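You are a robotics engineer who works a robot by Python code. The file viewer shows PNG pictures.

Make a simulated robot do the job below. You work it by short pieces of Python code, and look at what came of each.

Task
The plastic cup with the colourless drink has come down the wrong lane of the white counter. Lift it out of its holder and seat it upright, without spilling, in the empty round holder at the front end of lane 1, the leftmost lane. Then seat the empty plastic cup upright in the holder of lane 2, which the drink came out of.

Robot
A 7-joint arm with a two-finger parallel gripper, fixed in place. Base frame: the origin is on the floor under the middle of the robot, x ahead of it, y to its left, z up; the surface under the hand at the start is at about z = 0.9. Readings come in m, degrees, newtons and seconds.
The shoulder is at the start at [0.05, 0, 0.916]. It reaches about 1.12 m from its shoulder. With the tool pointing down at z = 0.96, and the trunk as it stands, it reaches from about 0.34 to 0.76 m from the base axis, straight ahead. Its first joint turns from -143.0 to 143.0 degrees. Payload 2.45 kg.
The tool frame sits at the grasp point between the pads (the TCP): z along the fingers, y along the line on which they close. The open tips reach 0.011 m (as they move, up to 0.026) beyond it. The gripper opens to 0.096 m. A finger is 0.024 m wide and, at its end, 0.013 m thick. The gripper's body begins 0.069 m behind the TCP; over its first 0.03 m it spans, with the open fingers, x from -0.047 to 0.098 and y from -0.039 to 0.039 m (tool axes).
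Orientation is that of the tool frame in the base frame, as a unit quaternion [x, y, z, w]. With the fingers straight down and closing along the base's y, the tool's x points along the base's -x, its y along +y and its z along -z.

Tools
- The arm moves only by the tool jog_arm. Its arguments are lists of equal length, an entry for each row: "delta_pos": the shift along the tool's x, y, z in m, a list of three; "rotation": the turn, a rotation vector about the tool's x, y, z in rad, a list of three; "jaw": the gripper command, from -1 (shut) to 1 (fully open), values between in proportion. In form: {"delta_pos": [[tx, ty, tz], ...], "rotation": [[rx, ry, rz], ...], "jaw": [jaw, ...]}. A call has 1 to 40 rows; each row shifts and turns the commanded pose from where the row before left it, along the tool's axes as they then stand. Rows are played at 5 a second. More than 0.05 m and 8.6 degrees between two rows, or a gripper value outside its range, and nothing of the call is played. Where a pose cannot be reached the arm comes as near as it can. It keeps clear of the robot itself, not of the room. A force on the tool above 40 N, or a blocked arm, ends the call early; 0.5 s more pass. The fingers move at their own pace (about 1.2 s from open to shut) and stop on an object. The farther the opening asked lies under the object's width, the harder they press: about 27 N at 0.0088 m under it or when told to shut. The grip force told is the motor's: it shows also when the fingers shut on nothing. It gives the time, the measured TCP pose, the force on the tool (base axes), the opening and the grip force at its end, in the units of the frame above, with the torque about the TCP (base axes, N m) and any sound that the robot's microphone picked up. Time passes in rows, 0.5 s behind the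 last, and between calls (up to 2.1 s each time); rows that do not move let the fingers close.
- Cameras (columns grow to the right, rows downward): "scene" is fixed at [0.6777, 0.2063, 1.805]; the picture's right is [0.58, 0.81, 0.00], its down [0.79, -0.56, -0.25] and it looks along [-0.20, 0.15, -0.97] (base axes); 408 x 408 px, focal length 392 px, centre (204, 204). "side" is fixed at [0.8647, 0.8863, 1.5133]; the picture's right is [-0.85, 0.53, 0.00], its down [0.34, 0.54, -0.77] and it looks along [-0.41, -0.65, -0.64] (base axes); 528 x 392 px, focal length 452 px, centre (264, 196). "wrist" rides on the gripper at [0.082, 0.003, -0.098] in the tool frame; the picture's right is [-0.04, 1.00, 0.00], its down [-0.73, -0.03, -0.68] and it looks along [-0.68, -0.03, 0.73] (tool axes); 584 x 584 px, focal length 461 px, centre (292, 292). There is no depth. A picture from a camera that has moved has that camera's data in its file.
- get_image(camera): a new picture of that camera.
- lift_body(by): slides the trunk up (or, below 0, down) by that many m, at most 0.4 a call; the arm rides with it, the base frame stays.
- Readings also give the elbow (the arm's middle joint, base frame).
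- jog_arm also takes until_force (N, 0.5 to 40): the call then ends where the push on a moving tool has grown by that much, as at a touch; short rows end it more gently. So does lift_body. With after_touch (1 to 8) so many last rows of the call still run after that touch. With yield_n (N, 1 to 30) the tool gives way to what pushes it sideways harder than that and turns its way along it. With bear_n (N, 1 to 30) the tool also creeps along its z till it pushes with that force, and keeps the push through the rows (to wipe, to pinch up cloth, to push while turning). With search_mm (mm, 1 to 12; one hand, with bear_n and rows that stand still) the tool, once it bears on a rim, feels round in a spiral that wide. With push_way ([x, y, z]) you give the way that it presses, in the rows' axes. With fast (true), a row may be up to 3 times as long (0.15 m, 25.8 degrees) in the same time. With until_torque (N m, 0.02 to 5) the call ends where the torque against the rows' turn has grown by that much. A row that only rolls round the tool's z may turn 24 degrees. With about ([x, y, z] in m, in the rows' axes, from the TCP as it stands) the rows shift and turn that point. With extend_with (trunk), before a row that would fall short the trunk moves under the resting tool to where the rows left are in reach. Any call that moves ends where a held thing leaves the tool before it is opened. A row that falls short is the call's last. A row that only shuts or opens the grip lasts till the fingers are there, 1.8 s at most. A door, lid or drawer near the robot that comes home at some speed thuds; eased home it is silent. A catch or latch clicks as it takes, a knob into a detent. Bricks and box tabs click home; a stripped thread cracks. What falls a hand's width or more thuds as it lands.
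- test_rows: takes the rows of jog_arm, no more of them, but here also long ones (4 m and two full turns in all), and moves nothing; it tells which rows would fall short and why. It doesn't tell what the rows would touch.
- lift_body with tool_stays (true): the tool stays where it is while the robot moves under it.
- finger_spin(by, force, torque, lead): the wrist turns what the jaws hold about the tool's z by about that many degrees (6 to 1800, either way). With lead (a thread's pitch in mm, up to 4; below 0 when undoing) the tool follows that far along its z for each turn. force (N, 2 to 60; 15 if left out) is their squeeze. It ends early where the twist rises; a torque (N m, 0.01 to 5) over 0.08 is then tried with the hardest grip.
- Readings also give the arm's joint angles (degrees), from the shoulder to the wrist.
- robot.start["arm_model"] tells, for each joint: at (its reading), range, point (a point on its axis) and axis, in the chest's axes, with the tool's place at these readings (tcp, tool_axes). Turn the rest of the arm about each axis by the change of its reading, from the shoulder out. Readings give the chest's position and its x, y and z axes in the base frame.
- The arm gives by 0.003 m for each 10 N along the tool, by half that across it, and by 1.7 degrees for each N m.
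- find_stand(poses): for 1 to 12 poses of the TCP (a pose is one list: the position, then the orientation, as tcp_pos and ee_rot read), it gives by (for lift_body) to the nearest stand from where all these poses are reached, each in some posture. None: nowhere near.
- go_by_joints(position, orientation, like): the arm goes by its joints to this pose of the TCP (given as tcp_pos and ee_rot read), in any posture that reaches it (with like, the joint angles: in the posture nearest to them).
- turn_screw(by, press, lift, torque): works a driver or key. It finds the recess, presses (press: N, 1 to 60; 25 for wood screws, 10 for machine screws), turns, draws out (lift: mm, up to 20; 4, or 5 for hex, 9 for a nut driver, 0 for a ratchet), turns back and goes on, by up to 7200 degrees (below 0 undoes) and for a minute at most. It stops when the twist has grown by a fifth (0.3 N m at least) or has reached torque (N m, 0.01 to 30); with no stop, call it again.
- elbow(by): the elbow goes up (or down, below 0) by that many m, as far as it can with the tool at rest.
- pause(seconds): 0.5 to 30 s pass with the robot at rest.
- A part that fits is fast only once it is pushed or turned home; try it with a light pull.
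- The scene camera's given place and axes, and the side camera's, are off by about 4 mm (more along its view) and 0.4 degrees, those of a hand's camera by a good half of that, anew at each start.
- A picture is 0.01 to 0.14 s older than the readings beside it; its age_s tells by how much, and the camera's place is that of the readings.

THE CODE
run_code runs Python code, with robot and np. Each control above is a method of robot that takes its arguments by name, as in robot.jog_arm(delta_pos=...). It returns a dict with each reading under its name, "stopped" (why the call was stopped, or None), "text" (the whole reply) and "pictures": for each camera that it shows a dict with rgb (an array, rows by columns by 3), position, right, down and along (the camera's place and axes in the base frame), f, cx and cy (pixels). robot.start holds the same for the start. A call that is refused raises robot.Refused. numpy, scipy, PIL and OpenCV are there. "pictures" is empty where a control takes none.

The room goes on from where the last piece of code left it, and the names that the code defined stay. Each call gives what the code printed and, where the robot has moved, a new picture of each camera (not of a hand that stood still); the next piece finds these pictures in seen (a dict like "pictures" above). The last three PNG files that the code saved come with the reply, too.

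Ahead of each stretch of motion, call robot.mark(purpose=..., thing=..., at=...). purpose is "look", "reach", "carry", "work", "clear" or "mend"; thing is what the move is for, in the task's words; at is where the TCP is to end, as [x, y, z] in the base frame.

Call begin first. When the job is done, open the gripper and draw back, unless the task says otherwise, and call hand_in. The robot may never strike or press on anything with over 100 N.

Request:
begin()

```text
The code runs in /workdir/runs/start0.
t: 0.0
tcp_pos: [0.4514, 0.2644, 1.1998]
ee_rot: [0.0, 1.0, 0.0, 0.0]
contact_force: [-0.6, 0.7, 0.2]
wrist_torque: [-0.03, 0.05, -0.02]
finger_gap: 0.096
gripper_force: 0.0
joint angles: [-46.0, 6.3, 7.4, 14.4, -14.4, 34.2, 38.0]
elbow: [0.2702, 0.1201, 1.4666]
trunk travel left (down, up): [-0.576, 0.064]
chest position: [0.0008, 0.0002, 1.0024]
chest axes: [[1.0, -0.0002, 0.0], [0.0002, 1.0, -0.0002], [0.0, 0.0002, 1.0]]
at 0 s; pictures: scene, wrist, side
```

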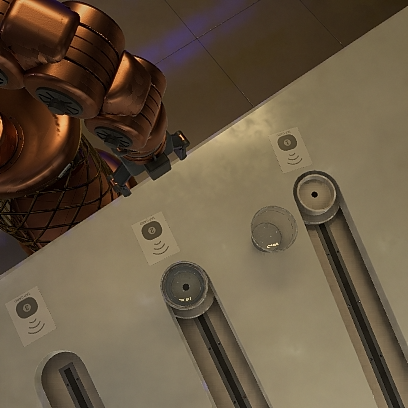

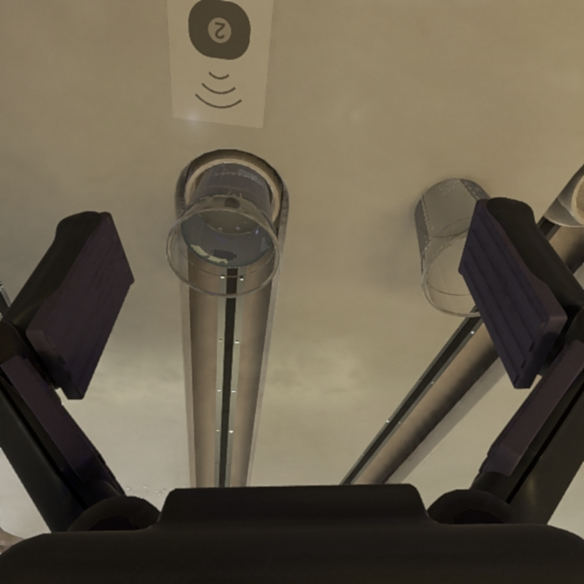

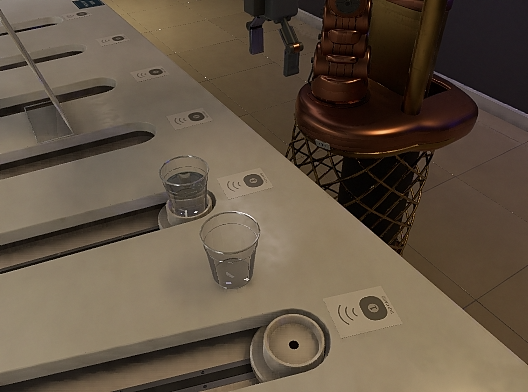

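```python
from PIL import Image
import cv2
S=robot.start
print({k:v for k,v in S.items() if k not in('pictures','text')})
P=S['pictures']
for k,p in P.items():
    print(k,{a:(b if a!='rgb' else b.shape) for a,b in p.items()})
def crop(p,box,s,name):
    im=Image.fromarray(p['rgb']).crop(box)
    im=im.resize((im.width*s,im.height*s),Image.BICUBIC); im.save(name)
crop(P['side'],(140,140,350,392),4,'a.png')
crop(P['scene'],(140,150,360,340),5,'b.png')
crop(P['wrist'],(150,130,310,310),6,'c.png')
```

```text
{'stopped': None, 't': 0.0, 'tcp_pos': [0.4514, 0.2644, 1.1998], 'ee_rot': [0.0, 1.0, 0.0, 0.0], 'contact_force': [-0.6, 0.7, 0.2], 'wrist_torque': [-0.03, 0.05, -0.02], 'finger_gap': 0.096, 'gripper_force': 0.0, 'joint angles': [-46.0, 6.3, 7.4, 14.4, -14.4, 34.2, 38.0], 'elbow': [0.2702, 0.1201, 1.4666], 'trunk travel left (down, up)': [-0.576, 0.064], 'chest position': [0.0008, 0.0002, 1.0024], 'chest axes': [[1.0, -0.0002, 0.0], [0.0002, 1.0, -0.0002], [0.0, 0.0002, 1.0]], 'arm_model': {'at': [-46.03, 6.27, 7.41, 14.39, -14.37, 34.21, 37.95], 'range': [[-141.0, 141.0], [-24.0, 37.0], [-36.0, 36.0], [-17.0, 37.0], [-164.0, 164.0], [-39.0, 39.0], [-172.0, 172.0]], 'point': [[0.05, -0.0002, -0.0849], [0.0658, 0.0162, 0.1374], [0.1034, 0.0421, 0.2688], [0.268, 0.1209, 0.465], [0.3216, 0.1627, 0.4802], [0.4512, 0.2638, 0.4105], [0.4512, 0.2638, 0.3505]], 'axis': [[0.0, 0.0002, -1.0], [-2.1592, 2.0827, 0.0004], [1.3142, 1.3626, -0.645], [-2.5539, 2.922, 0.9693], [0.7695, 0.6, 0.2187], [-1.8448, 2.3657, 0.0006], [0.0001, 0.0003, -1.0]], 'slides': [False, False, False, False, False, False, False], 'tcp': [0.4512, 0.2639, 0.1989], 'tool_axes': [[-1.0, 0.0001, -0.0001], [0.0001, 1.0, 0.0003], [0.0001, 0.0003, -1.0]]}}
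scene {'position': array([0.6777, 0.2063, 1.805 ]), 'right': array([0.5815, 0.8135, 0.    ]), 'down': array([ 0.7874, -0.5629, -0.2514]), 'along': array([-0.2045,  0.1462, -0.9679]), 'f': 392.4, 'cx': 204.0, 'cy': 204.0, 'age_s': 0.034, 'rgb': (408, 408, 3)}
wrist {'position': array([0.3684, 0.2669, 1.2973]), 'right': array([4.110e-02, 9.992e-01, 4.000e-04]), 'down': array([ 0.7334, -0.0304,  0.6791]), 'along': array([ 0.6786, -0.0277, -0.734 ]), 'f': 461.2, 'cx': 292.0, 'cy': 292.0, 'age_s': 0.036, 'rgb': (584, 584, 3)}
side {'position': array([0.8647, 0.8863, 1.5133]), 'right': array([-0.8457,  0.5337,  0.    ]), 'down': array([ 0.3417,  0.5414, -0.7682]), 'along': array([-0.41  , -0.6497, -0.6402]), 'f': 451.7, 'cx': 264.0, 'cy': 196.0, 'age_s': 0.074, 'rgb': (392, 528, 3)}
at 0 s; pictures: a.png, b.png, c.png
```

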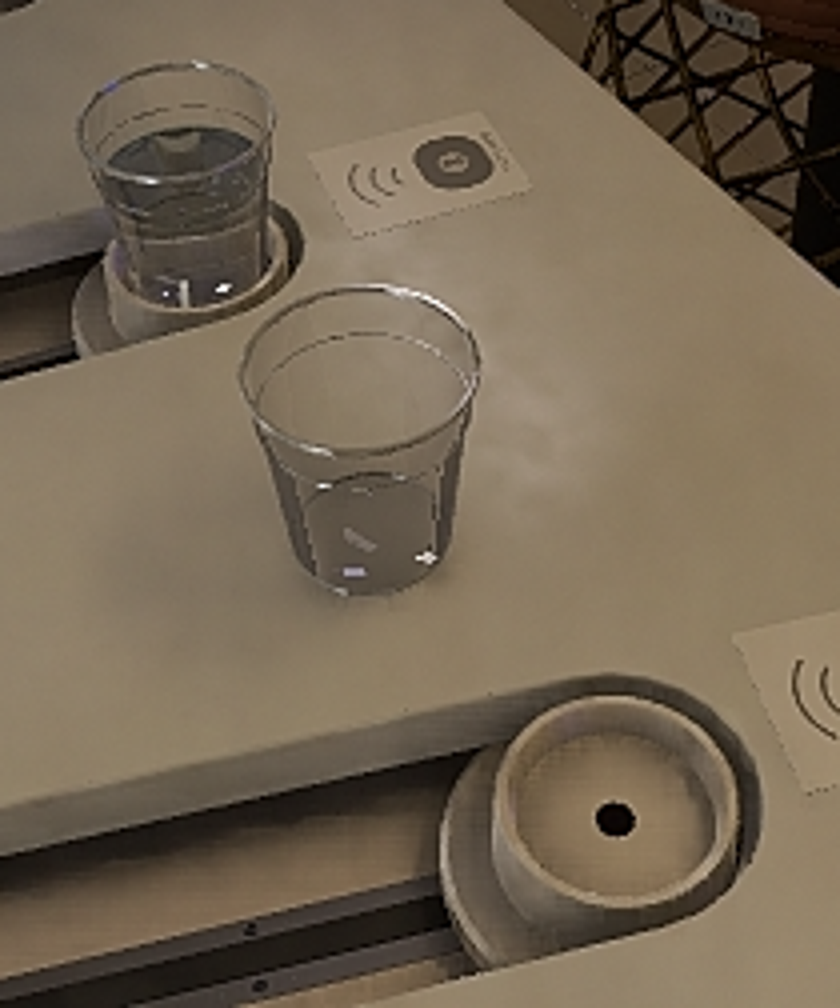

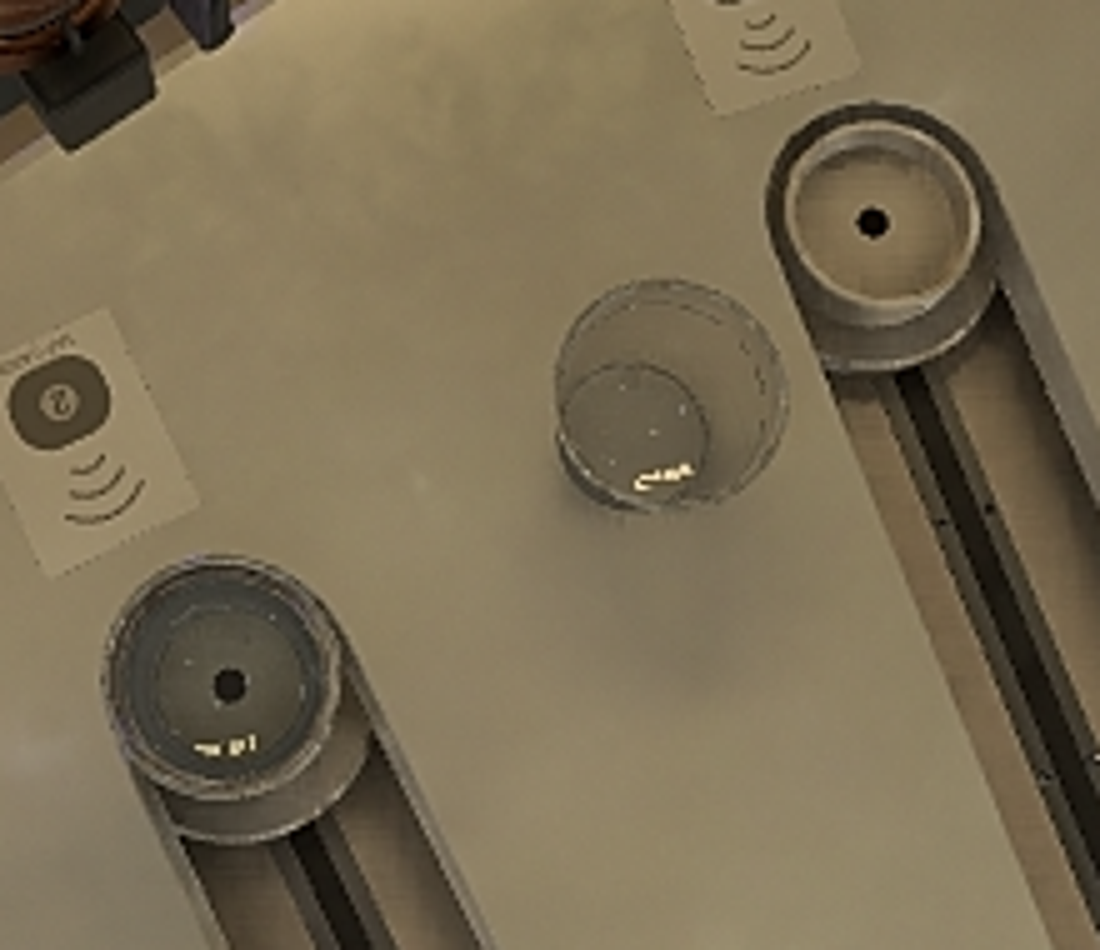

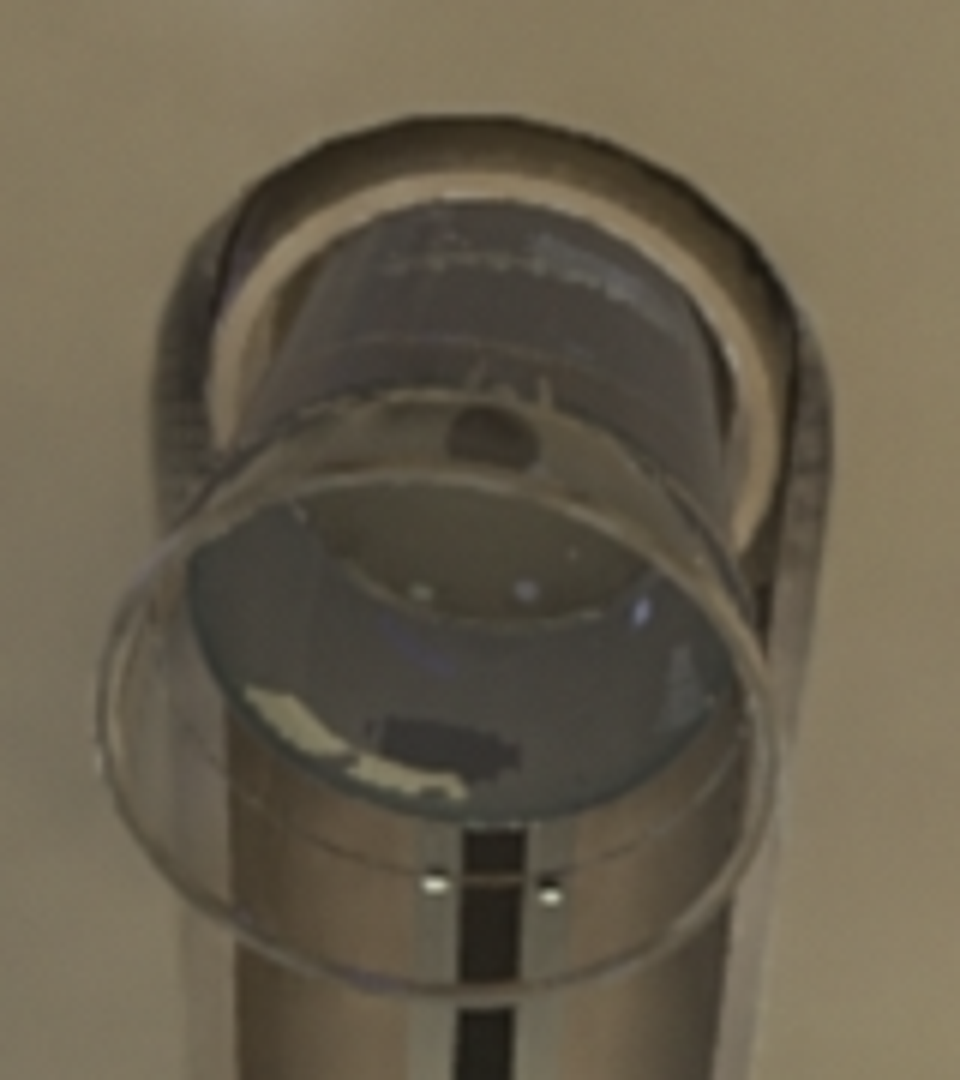

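```python
from scipy.optimize import least_squares
from scipy.spatial.transform import Rotation as Rot
np.set_printoptions(precision=4,suppress=True,linewidth=150)
def ray(p,uv):
    d=np.array(p['along'])+np.array(p['right'])*(uv[0]-p['cx'])/p['f']+np.array(p['down'])*(uv[1]-p['cy'])/p['f']
    return np.array(p['position']),d/np.linalg.norm(d)
def proj(p,X):
    d=np.atleast_2d(X)-p['position']; z=d@p['along']
    return np.c_[p['cx']+p['f']*(d@p['right'])/z,p['cy']+p['f']*(d@p['down'])/z]
def tri(obs):
    A=np.zeros((3,3));b=np.zeros(3)
    for p,uv in obs:
        o,d=ray(p,uv);M=np.eye(3)-np.outer(d,d);A+=M;b+=M@o
    X=np.linalg.solve(A,b)
    return X,[ (proj(p,X)[0]-uv).round(1) for p,uv in obs]
def onz(p,uv,z):
    o,d=ray(p,uv);return o+d*(z-o[2])/d[2]
sd=lambda x,y:(140+x/4,140+y/4)
sc=lambda x,y:(140+x/5,150+y/5)
wr=lambda x,y:(150+x/6,130+y/6)
print('h1',tri([(P['side'],sd(615.5,819)),(P['scene'],sc(873,222))]))
print('h2',tri([(P['wrist'],wr(493,437)),(P['scene'],sc(229.5,685))]))
print('l2',tri([(P['wrist'],(219.5,31)),(P['scene'],sc(59,402)),(P['side'],sd(453,162))]))
print('l2',tri([(P['scene'],sc(59,402)),(P['side'],sd(453,162))]))
print('l2 corner',tri([(P['wrist'],(263,128)),(P['scene'],sc(201,505)),(P['side'],sd(355,237))]))
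print('l2 corner',tri([(P['wrist'],(172.5,118)),(P['scene'],sc(53,579)),(P['side'],sd(308,153))]))
def circ_fit(pts):
    pts=np.array(pts);A=np.c_[2*pts,np.ones(len(pts))];s=np.linalg.lstsq(A,(pts**2).sum(1),rcond=None)[0]
    return s[:2],np.sqrt(s[2]+s[:2]@s[:2])
def fit3(obs,x0):
    def f(x):
        r=[]
        for p,uvs in obs:
            for uv in uvs:
                X=onz(p,uv,x[2]); r.append(np.hypot(X[0]-x[0],X[1]-x[1])-x[3])
        return r
    s=least_squares(f,x0);return s.x,np.std(s.fun)
rimD=[(P['side'],[sd(*a) for a in[(79,130),(110,83),(195,64),(255,80),(275,113),(245,157),(150,182),(98,165)]]),
      (P['wrist'],[wr(*a) for a in[(102,720),(160,565),(300,487),(430,472),(600,517),(720,615),(775,755),(720,895),(490,997),(350,977),(240,920),(140,825)]]),
      (P['scene'],[sc(*a) for a in[(103,680),(220,556),(340,675),(222,798),(138,592),(305,762)]])]
print('rimD',fit3(rimD,[.6,.2,1,.04]))
print('rimD',fit3(rimD[:2],[.6,.2,1,.04]))
print('rimD',fit3(rimD[1:],[.6,.2,1,.04]))
rimE=[(P['side'],[sd(*a) for a in[(240,375),(280,310),(370,287),(450,310),(480,365),(440,428),(330,453),(265,425)]]),
      (P['scene'],[sc(*a) for a in[(556,395),(590,312),(670,279),(755,313),(788,395),(755,477),(670,511)]])]
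print('rimE',fit3(rimE,[.6,.4,1,.04]))
h1=[(P['side'],[sd(*a) for a in[(493,800),(530,727),(615,695),(700,727),(738,805),(700,880),(620,908),(530,875)]]),
      (P['scene'],[sc(*a) for a in[(786,213),(815,148),(880,122),(950,150),(980,215),(950,283),(885,309),(815,280)]])]
print('h1 outer',fit3(h1,[.6,.4,.9,.04]))
crop(P['wrist'],(400,150,584,330),5,'c.png')
crop(P['side'],(145,145,230,240),11,'a.png')
crop(P['side'],(190,200,275,300),10,'b.png')
```

```text
h1 (array([0.6185, 0.5793, 0.8856]), [array([-1.3,  0.4]), array([-0.2, -0.8])])
h2 (array([0.6194, 0.1962, 0.8889]), [array([0.7, 0.2]), array([-0.3,  0.1])])
l2 (array([0.4633, 0.2061, 0.8976]), [array([-0.7,  4.4]), array([-0.9, -1.1]), array([0.1, 0.9])])
l2 (array([0.466 , 0.207 , 0.9011]), [array([-0.2, -0.7]), array([-0.7,  0.2])])
l2 corner (array([0.5414, 0.2332, 0.8975]), [array([-0.9,  3.2]), array([-0.9, -1.4]), array([-0.4,  1. ])])
l2 corner (array([0.5293, 0.1568, 0.8985]), [array([1.6, 3.7]), array([-1.8, -1.3]), array([-0.5,  1. ])])
rimD (array([0.6162, 0.1971, 0.9822, 0.0483]), np.float64(0.0021396163548913234))
rimD (array([0.6145, 0.1971, 0.9827, 0.048 ]), np.float64(0.0009974513894879622))
rimD (array([0.6199, 0.1964, 0.9753, 0.049 ]), np.float64(0.0005467843840191288))
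rimE (array([0.6346, 0.4164, 1.0055, 0.0481]), np.float64(0.0014561808542517644))
h1 outer (array([0.6191, 0.579 , 0.9017, 0.0463]), np.float64(0.0017771384865082516))
at 0 s; pictures: c.png, a.png, b.png
```

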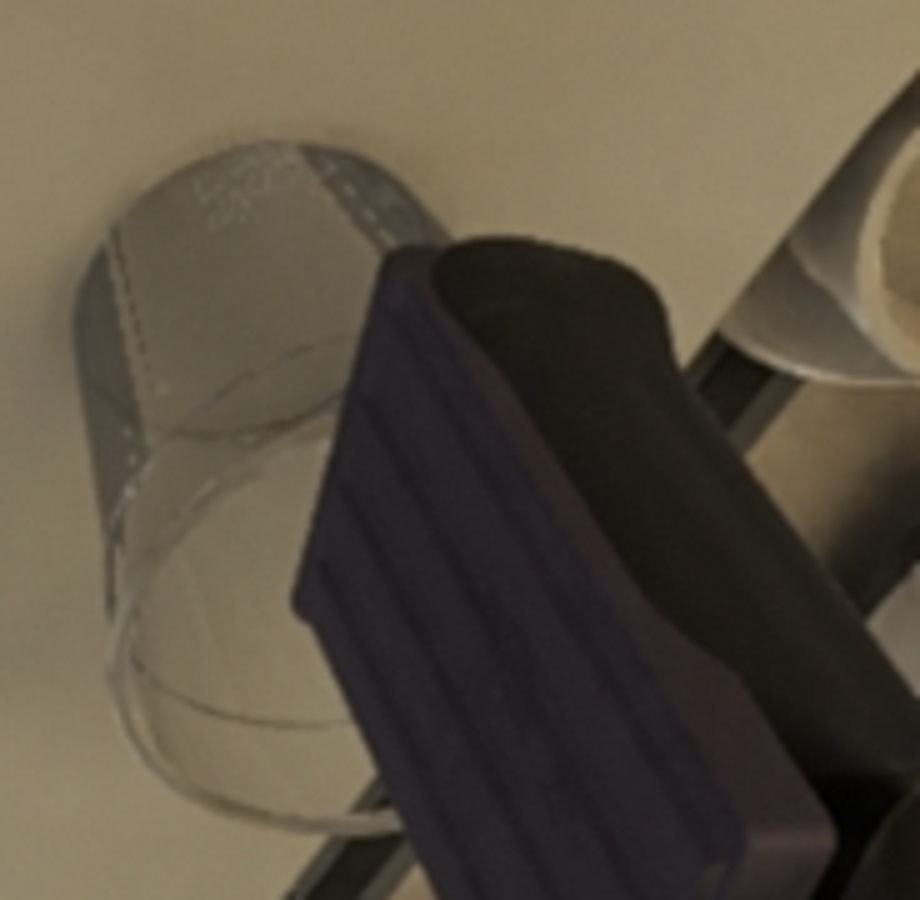

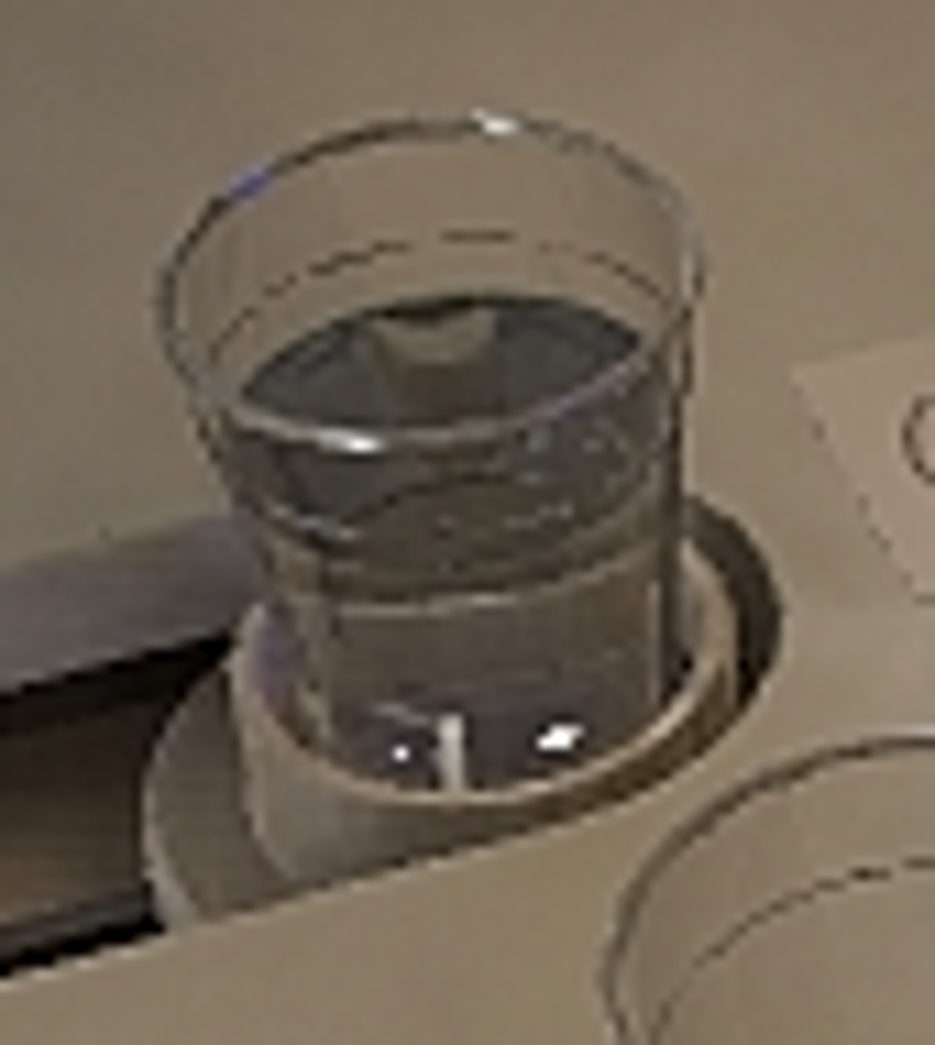

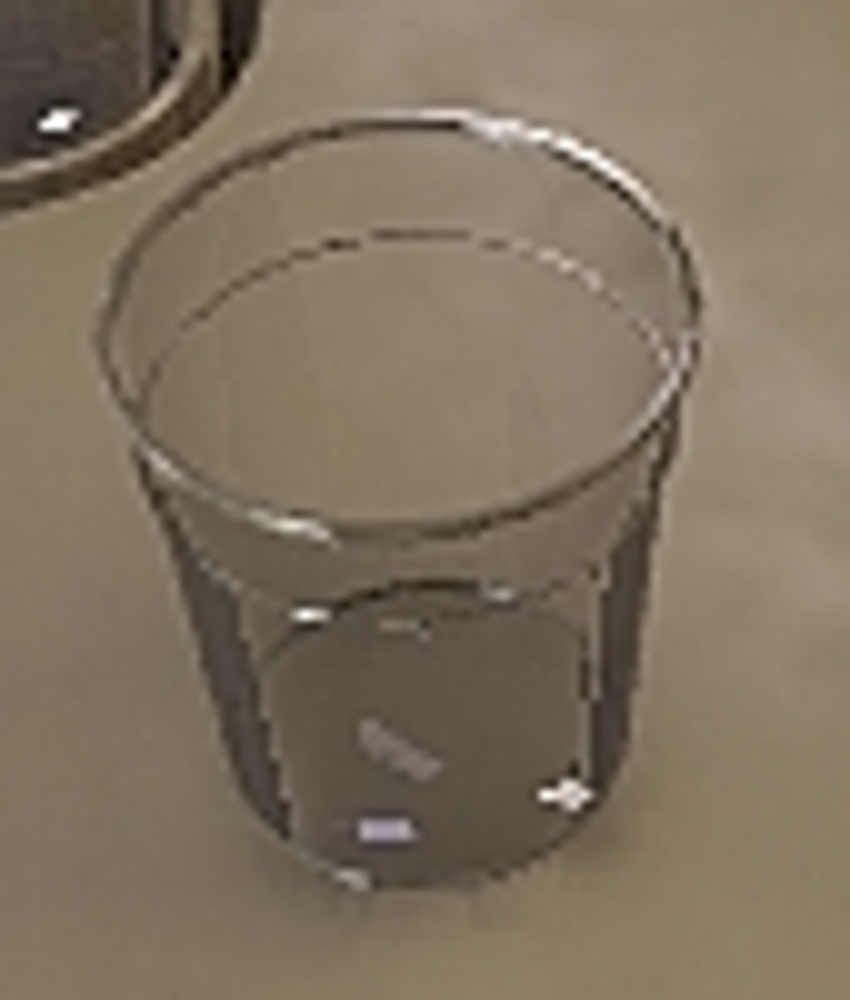

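```python
# cup bottom
botE=[(P['side'],[(190+x/10,200+y/10) for x,y in[(245,810),(300,860),(420,890),(520,868),(600,810),(430,582),(340,603)]]),
      (P['scene'],[sc(*a) for a in[(559,437),(580,385),(634,364),(688,385),(708,437),(625,511),(580,490)]])]
print('botE',fit3(botE,[.6,.4,.9,.04]))
h1i=[(P['side'],[sd(*a) for a in[(505,800),(615,706),(727,805),(620,897)]]),
      (P['scene'],[sc(*a) for a in[(795,213),(880,132),(970,215),(885,300)]])]
print('h1 inner',fit3(h1i,[.6,.4,.9,.04]))
liq=[(P['side'],[(145+x/11,145+y/11) for x,y in[(240,395),(330,325),(480,294),(630,335),(665,400),(620,510),(420,595),(290,565)]]),
     (P['wrist'],[wr(*a) for a in[(188,570),(225,690),(350,795),(490,825),(630,790),(722,705)]])]
print('liq',fit3(liq,[.6,.2,.95,.04]))
# finger geometry in the tool frame
R0=Rot.from_quat(S['ee_rot']);p0=np.array(S['tcp_pos'])
def ony(uv,y):
    o,d=ray(P['wrist'],uv);o=R0.inv().apply(o-p0);d=R0.inv().apply(d);return o+d*(y-o[1])/d[1]
for uv in[(108,213),(134,279),(82,399),(45,335)]:print(ony(uv,-.048))
for uv in[(478,200),(459,270),(515,388),(549,320)]:print(ony(uv,.048))
M=S['arm_model']
def fk(q,chest=np.array(S['chest position']),allp=False):
    Rr=np.eye(3);t=np.zeros(3);pts=[]
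    for i in range(7):
        a=np.array(M['axis'][i]);c=np.array(M['point'][i])
        pts.append(Rr@c+t+chest)
        Ri=Rot.from_rotvec(a*np.radians(q[i]-M['at'][i])).as_matrix()
        t=t+Rr@(c-Ri@c);Rr=Rr@Ri
    p=Rr@np.array(M['tcp'])+t+chest;Rt=Rr@np.array(M['tool_axes']).T
    return (p,Rt,np.array(pts)) if allp else (p,Rt)
lo,hi=np.array(M['range']).T
mul=np.linalg.norm(M['axis'],axis=1)
def ik(p,R,q0,chest=np.array(S['chest position']),w=1e-4):
    def f(q):
        pp,RR=fk(q,chest);return np.r_[pp-p,0.3*Rot.from_matrix(RR@R.as_matrix().T).as_rotvec(),w*np.radians(q-q0)*mul*10]
    s=least_squares(f,np.clip(q0,lo+.01,hi-.01),bounds=(lo,hi));return s.x,np.linalg.norm(s.fun[:6])
def ori(az,th):
    az,th=np.radians([az,th]);z=np.array([np.cos(az)*np.cos(th),np.sin(az)*np.cos(th),-np.sin(th)])
    x=np.array([np.cos(az)*np.sin(th),np.sin(az)*np.sin(th),np.cos(th)])
    return Rot.from_matrix(np.c_[x,np.cross(z,x),z])
q0=np.array(M['at'])
for az in(-20,0,20,45):
  for nm,p in(('D',[.618,.197,.945]),('H1',[.619,.579,.945])):
    for seed in([-30,0,0,30,60,15,120],[-30,0,0,30,-60,-15,-120]):
        q,e=ik(np.array(p),ori(az,22),np.array(seed,float));print(az,nm,q.round(0),round(e,4))
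```

```text
botE (array([0.6352, 0.415 , 0.9026, 0.0347]), np.float64(0.0015285598642232876))
h1 inner (array([0.6192, 0.5789, 0.9011, 0.042 ]), np.float64(0.0017061186690965561))
liq (array([0.6165, 0.1962, 0.9461, 0.0422]), np.float64(0.0014394380079378692))
[ 0.0187 -0.048   0.0045]
[-0.0051 -0.048   0.0055]
[-0.0026 -0.048  -0.038 ]
[ 0.0183 -0.048  -0.0376]
[0.0175 0.048  0.0062]
[-0.0063  0.048   0.0064]
[-0.0032  0.048  -0.0375]
[ 0.0186  0.048  -0.0377]
-20 D [-15.  20. -11.  23.  69. -15. 157.] 0.0
-20 D [   3.   13.  -36.   24.   76.   -6. -172.] 0.0705
-20 H1 [-61.  29.   8.   5. 105. -18.  98.] 0.0918
-20 H1 [ -40.   22.   -6.   19.   56.  -14. -172.] 0.2584
0 D [-14.  19. -10.  24.  38. -13. 172.] 0.0
0 D [   6.   13.  -36.   21.   60.   -5. -172.] 0.0131
0 H1 [-60.  29.   8.   5. 104. -13.  90.] 0.0418
0 H1 [ -60.   29.   -4.    0.  -64.   22. -101.] 0.0403
20 D [-27.  19.   9.  24.  -6. -14. 172.] 0.0
20 D [ -13.   19.  -10.   24.    6.  -13. -172.] 0.0
20 H1 [-56.  29.   8.   5. 104.  -7.  83.] 0.0004
20 H1 [ -57.   28.   -4.    3.  -63.   15. -106.] 0.0001
45 D [  9.  18. -16.  33. 149.  29.  10.] 0.0
45 D [ -20.   20.    3.   24.  -40.  -15. -165.] 0.0
45 H1 [-39.  25.   0.   8.  57.   2. 121.] 0.0
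45 H1 [ -60.   25.    4.    8.  -55.    3. -125.] 0.0
at 0 s; pictures: none, as the robot has not moved
```

```python
def best(p,R,seed,dz=0):
    ch=np.array(S['chest position'])+[0,0,dz]
    mid=(lo+hi)/2;half=(hi-lo)/2
    def f(q):
        pp,RR=fk(q,ch);return np.r_[pp-p,0.3*Rot.from_matrix(RR@R.as_matrix().T).as_rotvec(),2e-3*((q-mid)/half)**3]
    s=least_squares(f,seed,bounds=(lo,hi));return s.x,np.linalg.norm(s.fun[:6])
for dz in(0,-.1):
 for th in(20,30):
  for nm,p,azs in(('D',[.618,.197],(-30,-20,-10,0)),('E',[.635,.416],(0,10,20)),('H1',[.619,.579],(20,30,40))):
    for az in azs:
        o=[]
        for z in(.945,1.1):
            q,e=best(np.array(p+[z]),ori(az,th),np.array([-30,20,-5,20,60,-12,130.]),dz);o+=[q.round(0),round(e,3)]
        print(dz,th,nm,az,*o)
```

```text
0 20 D -30 [-47.  21.  20.  20.  51. -20. 144.] 0.0 [-43.  15.  18.  22.  58. -21. 130.] 0.0
0 20 D -20 [-45.  20.  21.  21.  38. -19. 146.] 0.0 [-41.  14.  19.  24.  47. -19. 130.] 0.0
0 20 D -10 [-43.  20.  22.  22.  25. -18. 149.] 0.0 [-39.  13.  20.  24.  36. -17. 131.] 0.0
0 20 D 0 [-42.  19.  23.  23.  12. -16. 151.] 0.0 [-36.  12.  21.  25.  25. -15. 132.] 0.0
0 20 E 0 [-17.  24. -16.  13.  90. -13. 122.] 0.0 [-55.  17.  15.  17.  64. -13. 113.] 0.0
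0 20 E 10 [-12.  22. -20.  14.  81. -10. 130.] 0.0 [-53.  16.  17.  18.  52. -10. 116.] 0.0
0 20 E 20 [ -6.  21. -23.  14.  71.  -6. 139.] 0.0 [-52.  15.  18.  18.  39.  -7. 120.] 0.0
0 20 H1 20 [-56.  29.   8.   5.  99.  -7.  87.] 0.0 [-59.  22.  11.  10.  95.  -7.  83.] 0.0
0 20 H1 30 [-58.  26.  11.   8.  71.  -2. 106.] 0.0 [-57.  20.  12.  12.  83.  -3.  88.] 0.0
0 20 H1 40 [-30.  26.  -6.   8.  79.  -0. 104.] 0.0 [-55.  20.  13.  12.  77.   1.  88.] 0.0
0 30 D -30 [-44.  20.  20.  21.  57. -18. 138.] 0.0 [-41.  14.  17.  23.  68. -19. 123.] 0.0
0 30 D -20 [-42.  19.  20.  22.  45. -16. 140.] 0.0 [-38.  13.  18.  24.  58. -17. 123.] 0.0
0 30 D -10 [-40.  18.  21.  23.  33. -15. 141.] 0.0 [-36.  12.  19.  25.  49. -14. 122.] 0.0
0 30 D 0 [-38.  18.  22.  23.  20. -13. 142.] 0.0 [-33.  12.  19.  25.  40. -12. 121.] 0.0
0 30 E 0 [-55.  22.  16.  15.  69. -10. 116.] 0.0 [-53.  17.  15.  17.  80. -12. 100.] 0.0
0 30 E 10 [-54.  21.  17.  16.  55.  -8. 121.] 0.0 [-50.  16.  15.  18.  72.  -9. 101.] 0.0
0 30 E 20 [-10.  20. -19.  15.  81.  -4. 126.] 0.0 [-47.  15.  15.  19.  64.  -5. 100.] 0.0
0 30 H1 20 [-56.  28.   7.   6. 120.  -7.  68.] 0.004 [-56.  23.   7.   8. 127.  -9.  57.] 0.0
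0 30 H1 30 [-53.  26.   8.  10. 104.  -3.  76.] 0.0 [-57.  21.  11.  12. 116.  -4.  58.] 0.0
0 30 H1 40 [-50.  25.   9.  11.  99.   1.  74.] 0.0 [-54.  20.  11.  15. 121.  -1.  48.] 0.0
-0.1 20 D -30 [-44.  17.  19.  22.  54. -21. 135.] 0.0 [-42.  11.  16.  22.  67. -21. 117.] 0.0
-0.1 20 D -20 [-42.  16.  20.  23.  42. -20. 137.] 0.0 [-40.  10.  17.  23.  58. -19. 117.] 0.0
-0.1 20 D -10 [-40.  15.  21.  24.  31. -18. 138.] 0.0 [-37.   9.  18.  24.  49. -16. 117.] 0.0
-0.1 20 D 0 [-38.  14.  22.  24.  19. -15. 139.] 0.0 [-34.   8.  19.  25.  40. -13. 117.] 0.0
-0.1 20 E 0 [-56.  19.  16.  16.  59. -13. 119.] 0.0 [-54.  14.  14.  16.  76. -13.  98.] 0.0
-0.1 20 E 10 [-55.  18.  17.  17.  46. -10. 124.] 0.0 [-51.  13.  14.  18.  68. -10. 100.] 0.0
-0.1 20 E 20 [-54.  17.  19.  17.  31.  -7. 130.] 0.0 [-48.  12.  15.  18.  60.  -6. 101.] 0.0
-0.1 20 H1 20 [-59.  23.  11.   9.  90.  -7.  90.] 0.0 [-58.  21.   8.   8. 118.  -9.  60.] 0.0
-0.1 20 H1 30 [-58.  22.  13.  11.  75.  -3.  97.] 0.0 [-58.  18.  11.  12. 106.  -4.  64.] 0.0
-0.1 20 H1 40 [-31.  22.  -6.  11.  84.   0. 101.] 0.0 [-54.  17.  11.  14. 109.  -0.  57.] 0.0
-0.1 30 D -30 [-42.  16.  18.  22.  63. -19. 129.] 0.0 [-40.  11.  15.  22.  79. -19. 109.] 0.0
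-0.1 30 D -20 [-39.  15.  19.  23.  52. -17. 130.] 0.0 [-37.  10.  16.  23.  71. -17. 108.] 0.0
-0.1 30 D -10 [-37.  14.  20.  24.  42. -15. 129.] 0.0 [-34.   9.  17.  24.  65. -14. 107.] 0.0
-0.1 30 D 0 [-35.  14.  21.  24.  31. -12. 129.] 0.0 [-30.   8.  17.  25.  59. -10. 104.] 0.0
-0.1 30 E 0 [-54.  18.  15.  17.  75. -11. 107.] 0.0 [-55.  14.  15.  16.  92. -13.  83.] 0.0
-0.1 30 E 10 [-51.  17.  16.  18.  64.  -8. 109.] 0.0 [-51.  13.  14.  18.  88. -10.  82.] 0.0
-0.1 30 E 20 [-49.  17.  17.  18.  54.  -5. 110.] 0.0 [-47.  13.  14.  19.  86.  -6.  79.] 0.0
-0.1 30 H1 20 [-56.  24.   8.   9. 118.  -8.  66.] 0.0 [-54.  21.   5.   8. 136. -12.  47.] 0.014
-0.1 30 H1 30 [-56.  22.  10.  12. 108.  -3.  68.] 0.0 [-53.  20.   5.   9. 146.  -9.  34.] 0.0
-0.1 30 H1 40 [-52.  21.  10.  14. 109.   0.  61.] 0.0 [-58.  18.  10.  13. 148.  -4.  21.] 0.0
at 0 s; pictures: none, as the robot has not moved
```

```python
from scipy.spatial.transform import Slerp
def rows(p,R,poses,jaw):
    dp=[];dr=[]
    for pn,Rn in poses:
        dp.append(R.inv().apply(np.array(pn)-p).tolist());dr.append((R.inv()*Rn).as_rotvec().tolist());p=np.array(pn);R=Rn
    j=list(jaw) if np.ndim(jaw) else [float(jaw)]*len(dp)
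    return dict(delta_pos=dp,rotation=dr,jaw=j)
def info(rw):return len(rw['jaw']),np.linalg.norm(rw['delta_pos'],axis=1).max().round(4),np.degrees(np.linalg.norm(rw['rotation'],axis=1).max()).round(2)
def trap(n,a=.25):
    t=(np.arange(n)+.5)/n;v=np.minimum(1,np.minimum(t,1-t)/a);v=np.sin(v*np.pi/2)**1.5;return np.cumsum(v)/v.sum()
ss=lambda t:(lambda u:u*u*(3-2*u))(np.clip(t,0,1))
TH=20
D=np.array([.618,.197,.938]);H1=np.array([.619,.579,.938]);E=np.array([.635,.416,.96])
def first(azD):
    Rg=ori(azD,TH);pre=D-Rg.apply([0,0,.085])
    out=[]
    for s in trap(30,.18):
        p=p0+(pre-p0)*np.array([s,s,s**1.5])
        out.append((p,ori(180+(azD-180)*s,90+(TH-90)*ss((s-.3)/.7))))
    return out
print((ori(180,90).inv()*R0).magnitude())
for azD,azH in((-5,22),(-10,20)):
    ps=first(azD);print(info(rows(p0,R0,ps,1)))
    up=np.array([0,0,.16])
    rest=[(D,ori(azD,TH)),(D+up,ori(azD,TH)),((D+H1)/2+up,ori((azD+azH)/2,TH)),(H1+up,ori(azH,TH)),(H1,ori(azH,TH)),(H1-ori(azH,TH).apply([0,0,.1]),ori(azH,TH)),
      (E-ori(8,TH).apply([0,0,.1]),ori(8,TH)),(E,ori(8,TH)),(D+[0,0,.06],ori(azD,TH)),(D,ori(azD,TH))]
    print(robot.test_rows(**rows(p0,R0,ps+rest,1))['text'])
q=q0.copy()
for i,(p,R) in enumerate(ps+rest):
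    q,e=ik(p,R,q)
    if i%3==2 or i>=30:print(i,q.round(0),round(e,4),fk(q,allp=True)[2][3:6].round(2).tolist())
```

```text
1.3691967456605067e-16
(30, np.float64(0.0136), np.float64(9.44))
would fall short: row 23, 24, 25, 26, 27, 28, 29, 30, 31 (row 23: joint 4 at its end (1 is at the shoulder); short by 0.012 m and 8.0 degrees; another posture of the arm reaches the last pose; with extend_with the robot looks for a place from which the rows are in reach)
(30, np.float64(0.0136), np.float64(9.59))
would fall short: row 23, 24, 25, 26, 27, 28, 29, 30, 31 (row 23: joint 4, 7 at its end (1 is at the shoulder); short by 0.01 m and 8.0 degrees; another posture of the arm reaches the last pose; with extend_with the robot looks for a place from which the rows are in reach)
2 [-45.   6.   7.  14. -14.  34.  44.] 0.0 [[0.27, 0.12, 1.47], [0.32, 0.16, 1.48], [0.45, 0.26, 1.41]]
5 [-43.   7.   7.  15. -13.  33.  63.] 0.0 [[0.28, 0.12, 1.46], [0.33, 0.16, 1.47], [0.46, 0.26, 1.4]]
8 [-41.   7.   6.  15. -11.  32.  84.] 0.0 [[0.29, 0.12, 1.46], [0.34, 0.16, 1.46], [0.47, 0.25, 1.38]]
11 [-38.   8.   6.  15.  -9.  31. 104.] 0.0 [[0.3, 0.11, 1.45], [0.36, 0.15, 1.45], [0.49, 0.23, 1.36]]
14 [-33.   8.   9.  18.  -4.  26. 121.] 0.0 [[0.32, 0.07, 1.44], [0.38, 0.11, 1.44], [0.49, 0.19, 1.32]]
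17 [-28.   8.  12.  22.  -0.  15. 132.] 0.0 [[0.33, 0.02, 1.44], [0.39, 0.05, 1.41], [0.46, 0.14, 1.27]]
20 [-28.  10.  16.  27.   2.  -0. 139.] 0.0 [[0.36, 0.0, 1.4], [0.4, 0.04, 1.35], [0.4, 0.12, 1.19]]
23 [-36.  14.  20.  29.   5. -16. 146.] 0.0 [[0.41, 0.05, 1.31], [0.42, 0.08, 1.25], [0.35, 0.16, 1.11]]
26 [-46.  18.  23.  27.  18. -22. 152.] 0.0 [[0.42, 0.11, 1.24], [0.42, 0.14, 1.18], [0.34, 0.22, 1.05]]
29 [-48.  19.  24.  26.  24. -23. 152.] 0.0 [[0.42, 0.12, 1.23], [0.42, 0.15, 1.17], [0.34, 0.25, 1.04]]
30 [-44.  20.  22.  22.  24. -18. 149.] 0.0 [[0.43, 0.11, 1.21], [0.45, 0.13, 1.16], [0.42, 0.23, 1.01]]
31 [-39.  13.  20.  24.  36. -17. 131.] 0.0 [[0.4, 0.06, 1.33], [0.43, 0.09, 1.28], [0.42, 0.23, 1.17]]
32 [-53.  15.  16.  19.  50. -12. 121.] 0.0 [[0.37, 0.18, 1.31], [0.41, 0.22, 1.27], [0.42, 0.37, 1.17]]
33 [-58.  22.  10.  10.  95.  -7.  84.] 0.0 [[0.34, 0.29, 1.21], [0.39, 0.34, 1.19], [0.43, 0.51, 1.17]]
34 [-56.  29.   8.   5. 102.  -7.  84.] 0.0011 [[0.34, 0.29, 1.05], [0.39, 0.34, 1.03], [0.43, 0.51, 1.01]]
35 [-46.  22.  -3.  16.  67. -11. 132.] 0.0 [[0.32, 0.31, 1.21], [0.36, 0.35, 1.17], [0.34, 0.48, 1.04]]
36 [-39.  18.  -4.  22.  56. -14. 152.] 0.0 [[0.34, 0.27, 1.28], [0.37, 0.3, 1.22], [0.35, 0.38, 1.07]]
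37 [-35.  22.  -1.  16.  60. -11. 137.] 0.0 [[0.39, 0.24, 1.21], [0.43, 0.27, 1.17], [0.44, 0.39, 1.03]]
38 [-23.  18.  -1.  24.  46. -16. 159.] 0.0 [[0.41, 0.15, 1.29], [0.44, 0.16, 1.23], [0.42, 0.23, 1.07]]
39 [-23.  21.  -1.  23.  44. -17. 163.] 0.0 [[0.43, 0.16, 1.24], [0.46, 0.17, 1.17], [0.42, 0.23, 1.01]]
at 0 s; pictures: scene, wrist, side
```

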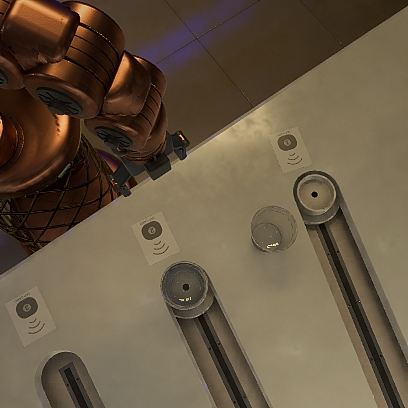

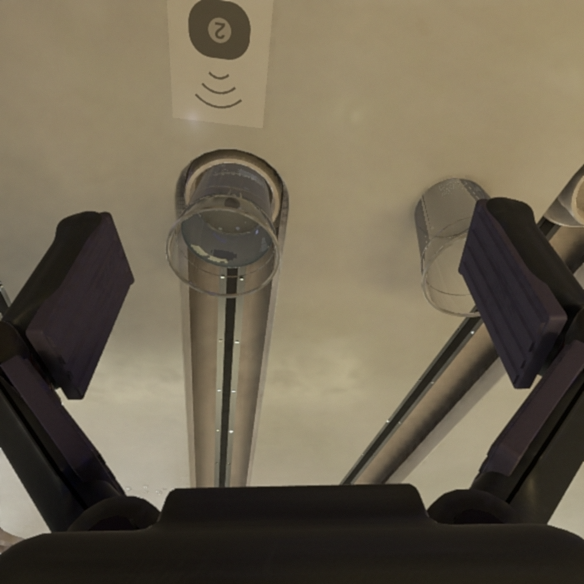

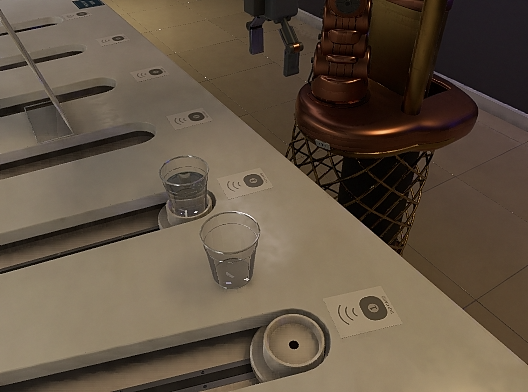

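```python
def first(azD,n=32,a=0.0):
    Rg=ori(azD,TH);pre=D-Rg.apply([0,0,.085])
    out=[]
    for s in trap(n,.18):
        p=p0+(pre-p0)*np.array([s,s,s**1.5])
        out.append((p,ori(-180+(azD+180)*s,90+(TH-90)*np.clip((s-a)/(1-a),0,1))))
    return out
def first2(azD,n=28):
    Rg=ori(azD,TH);pre=D-Rg.apply([0,0,.085]);rv=(R0.inv()*Rg).as_rotvec()
    return [(p0+(pre-p0)*np.array([s,s,s**1.5]),R0*Rot.from_rotvec(rv*s)) for s in trap(n,.18)]
for fn,azD,azH in((first,-5,22),(first2,-5,22),(first2,-15,22)):
    ps=fn(azD,28);print(info(rows(p0,R0,ps,1)))
    up=np.array([0,0,.16])
    rest=[(D,ori(azD,TH)),(D+up,ori(azD,TH)),((D+H1)/2+up,ori((azD+azH)/2,TH)),(H1+up,ori(azH,TH)),(H1,ori(azH,TH)),(H1-ori(azH,TH).apply([0,0,.1]),ori(azH,TH)),
      (E-ori(8,TH).apply([0,0,.1]),ori(8,TH)),(E,ori(8,TH)),(D+[0,0,.06],ori(azD,TH)),(D,ori(azD,TH))]
    print(robot.test_rows(**rows(p0,R0,ps+rest,1))['text'])
q=q0.copy()
for i,(p,R) in enumerate(ps+rest):
    q,e=ik(p,R,q)
    if i%3==2 or i>=27:print(i,q.round(0),round(e,4),fk(q,allp=True)[2][3:6].round(2).tolist())
```

```text
(28, np.float64(0.0145), np.float64(8.01))
would fall short: row 7, 8, 9, 10, 11, 12, 13, 14, 15, 16, 17, 18, 19, 20, 25, 26, 27, 28 (row 7: joint 6 at its end (1 is at the shoulder); short by 0.007 m and 7.0 degrees; another posture of the arm reaches the last pose; with extend_with the robot looks for a place from which the rows are in reach)
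(28, np.float64(0.0145), np.float64(7.47))
would fall short: row 26, 27, 28 (row 26: joint 4 at its end (1 is at the shoulder); short by 0.007 m and 4.0 degrees; another posture of the arm reaches the last pose; with extend_with the robot looks for a place from which the rows are in reach)
(28, np.float64(0.0144), np.float64(7.13))
every row is in reach
2 [-47.   7.   7.  14. -16.  35.  32.] 0.0 [[0.27, 0.14, 1.46], [0.32, 0.18, 1.48], [0.46, 0.28, 1.41]]
5 [-48.   9.   5.  13. -22.  37.  16.] 0.0 [[0.27, 0.18, 1.44], [0.33, 0.22, 1.46], [0.46, 0.31, 1.39]]
8 [-49.  10.   2.  13. -28.  37.   1.] 0.0 [[0.27, 0.21, 1.42], [0.32, 0.26, 1.43], [0.46, 0.35, 1.35]]
11 [-51.  11.   0.  15. -35.  35. -11.] 0.0 [[0.26, 0.24, 1.41], [0.31, 0.3, 1.4], [0.44, 0.37, 1.3]]
14 [-52.  13.  -2.  18. -41.  31. -19.] 0.0 [[0.25, 0.27, 1.39], [0.29, 0.33, 1.36], [0.42, 0.37, 1.25]]
17 [-53.  14.  -5.  21. -48.  26. -22.] 0.0 [[0.24, 0.3, 1.36], [0.27, 0.35, 1.32], [0.39, 0.36, 1.19]]
20 [-52.  16. -10.  25. -58.  21. -16.] 0.0 [[0.22, 0.33, 1.31], [0.25, 0.36, 1.26], [0.37, 0.34, 1.13]]
23 [-44.  19. -22.  29. -71.  16.   1.] 0.0 [[0.19, 0.36, 1.23], [0.21, 0.35, 1.17], [0.35, 0.3, 1.07]]
26 [-33.  20. -34.  31. -79.  13.  14.] 0.0 [[0.16, 0.33, 1.17], [0.19, 0.32, 1.11], [0.35, 0.27, 1.04]]
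27 [-33.  20. -35.  31. -79.  13.  14.] 0.0 [[0.16, 0.33, 1.16], [0.19, 0.31, 1.11], [0.35, 0.27, 1.04]]
28 [-21.  21. -30.  27. -90.  16.   5.] 0.0 [[0.25, 0.3, 1.17], [0.28, 0.29, 1.1], [0.43, 0.25, 1.01]]
29 [-27.  14. -27.  29. -92.  11.  -2.] 0.0 [[0.22, 0.3, 1.28], [0.26, 0.29, 1.22], [0.43, 0.25, 1.17]]
30 [-43.  16. -15.  23. -91.  14. -33.] 0.0 [[0.23, 0.33, 1.3], [0.26, 0.35, 1.25], [0.42, 0.38, 1.17]]
31 [ -55.   21.   -5.    7.  -59.   15. -107.] 0.0001 [[0.26, 0.36, 1.23], [0.29, 0.42, 1.22], [0.43, 0.5, 1.17]]
32 [-54.  28.  -6.   4. -72.  14. -94.] 0.0 [[0.26, 0.36, 1.08], [0.29, 0.42, 1.07], [0.43, 0.5, 1.01]]
33 [-27.  21. -34.  12. -62.  16. -63.] 0.0 [[0.2, 0.32, 1.16], [0.21, 0.38, 1.12], [0.35, 0.47, 1.04]]
34 [-32.  18. -36.  23. -70.  13. -22.] 0.0 [[0.15, 0.33, 1.19], [0.18, 0.35, 1.13], [0.35, 0.38, 1.07]]
35 [-27.  22. -26.  18. -86.  15. -35.] 0.0 [[0.26, 0.32, 1.17], [0.29, 0.35, 1.12], [0.44, 0.39, 1.03]]
36 [-18.  18. -36.  26. -73.  12. -11.] 0.0 [[0.22, 0.29, 1.19], [0.26, 0.29, 1.13], [0.43, 0.25, 1.07]]
37 [-15.  20. -36.  25. -76.  15.  -8.] 0.0 [[0.24, 0.29, 1.16], [0.27, 0.29, 1.09], [0.43, 0.25, 1.01]]
at 0 s; pictures: scene, wrist, side
```

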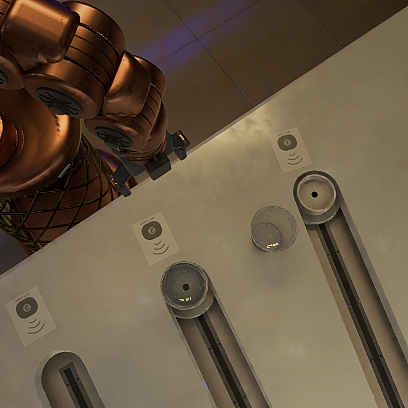

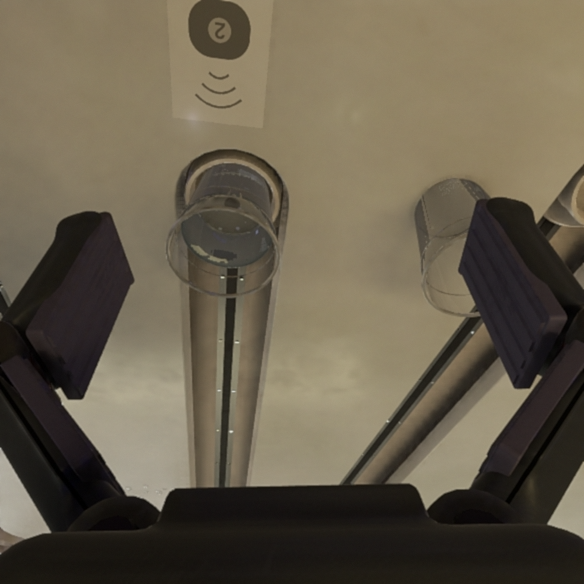

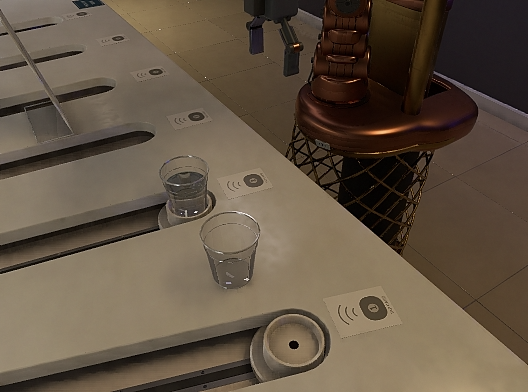

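```python
azD=-15
ps=first2(azD,26);rw=rows(p0,R0,ps,1);print(info(rw))
robot.mark(purpose="reach",thing="plastic cup with the colourless drink",at=D.tolist())
r=robot.jog_arm(**rw);print(r['text'])
cp,cR=ps[-1]
def err(r):print('err',np.array(r['tcp_pos'])-cp,np.degrees((Rot.from_quat(r['ee_rot'])*cR.inv()).as_rotvec()))
err(r)
```

```text
(26, np.float64(0.0157), np.float64(7.67))
t: 5.6
tcp_pos: [0.5416, 0.218, 0.9664]
ee_rot: [0.812, -0.106, 0.569, 0.077]
contact_force: [-0.6, 0.2, 0.4]
wrist_torque: [0.02, -0.01, 0.02]
finger_gap: 0.096
gripper_force: 0.0
joint angles: [-44.9, 11.2, -36.7, 34.0, -57.4, 4.8, -14.8]
elbow: [0.1206, 0.3181, 1.1738]
joints allow a turn about the tool's z of: [180.0, -170.0]
trunk travel left (down, up): [-0.576, 0.064]
chest position: [-0.0011, 0.0002, 0.9984]
chest axes: [[1.0, 0.0, 0.0], [0.0, 1.0, -0.0002], [0.0, 0.0002, 1.0]]
err [ 0.0008  0.0003 -0.0007] [-0.2638 -0.0061 -0.0522]
at 6 s; pictures: scene, wrist, side
```

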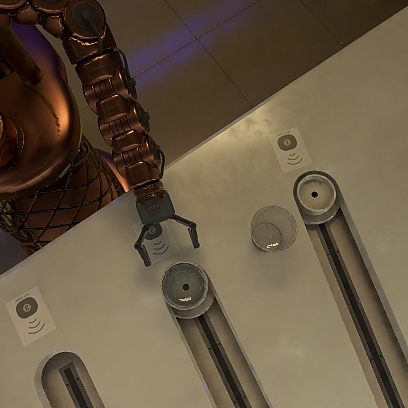

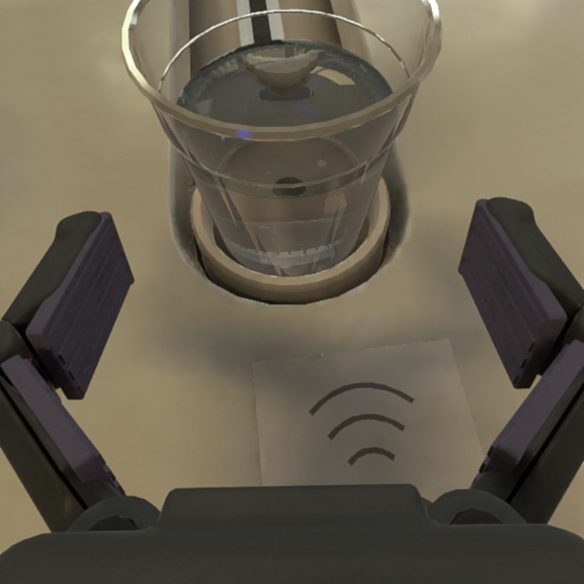

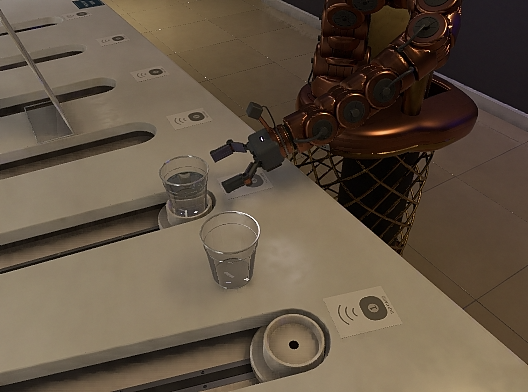

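```python
P1={k:dict(v) for k,v in seen.items()};r1=r
crop(P1['wrist'],(110,0,460,320),3,'a.png')
crop(P1['wrist'],(230,320,500,500),4,'b.png')
crop(P['wrist'],(150,0,300,140),6,'c.png')
print({a:b for a,b in P1['wrist'].items() if a!='rgb'})
```

```text
{'position': array([0.479 , 0.2315, 1.0768]), 'right': array([-0.2717, -0.9619, -0.032 ]), 'down': array([-0.8516,  0.2558, -0.4574]), 'along': array([ 0.4482, -0.097 , -0.8887]), 'f': 461.2, 'cx': 292.0, 'cy': 292.0, 'age_s': 0.02}
at 6 s; pictures: a.png, b.png, c.png
```

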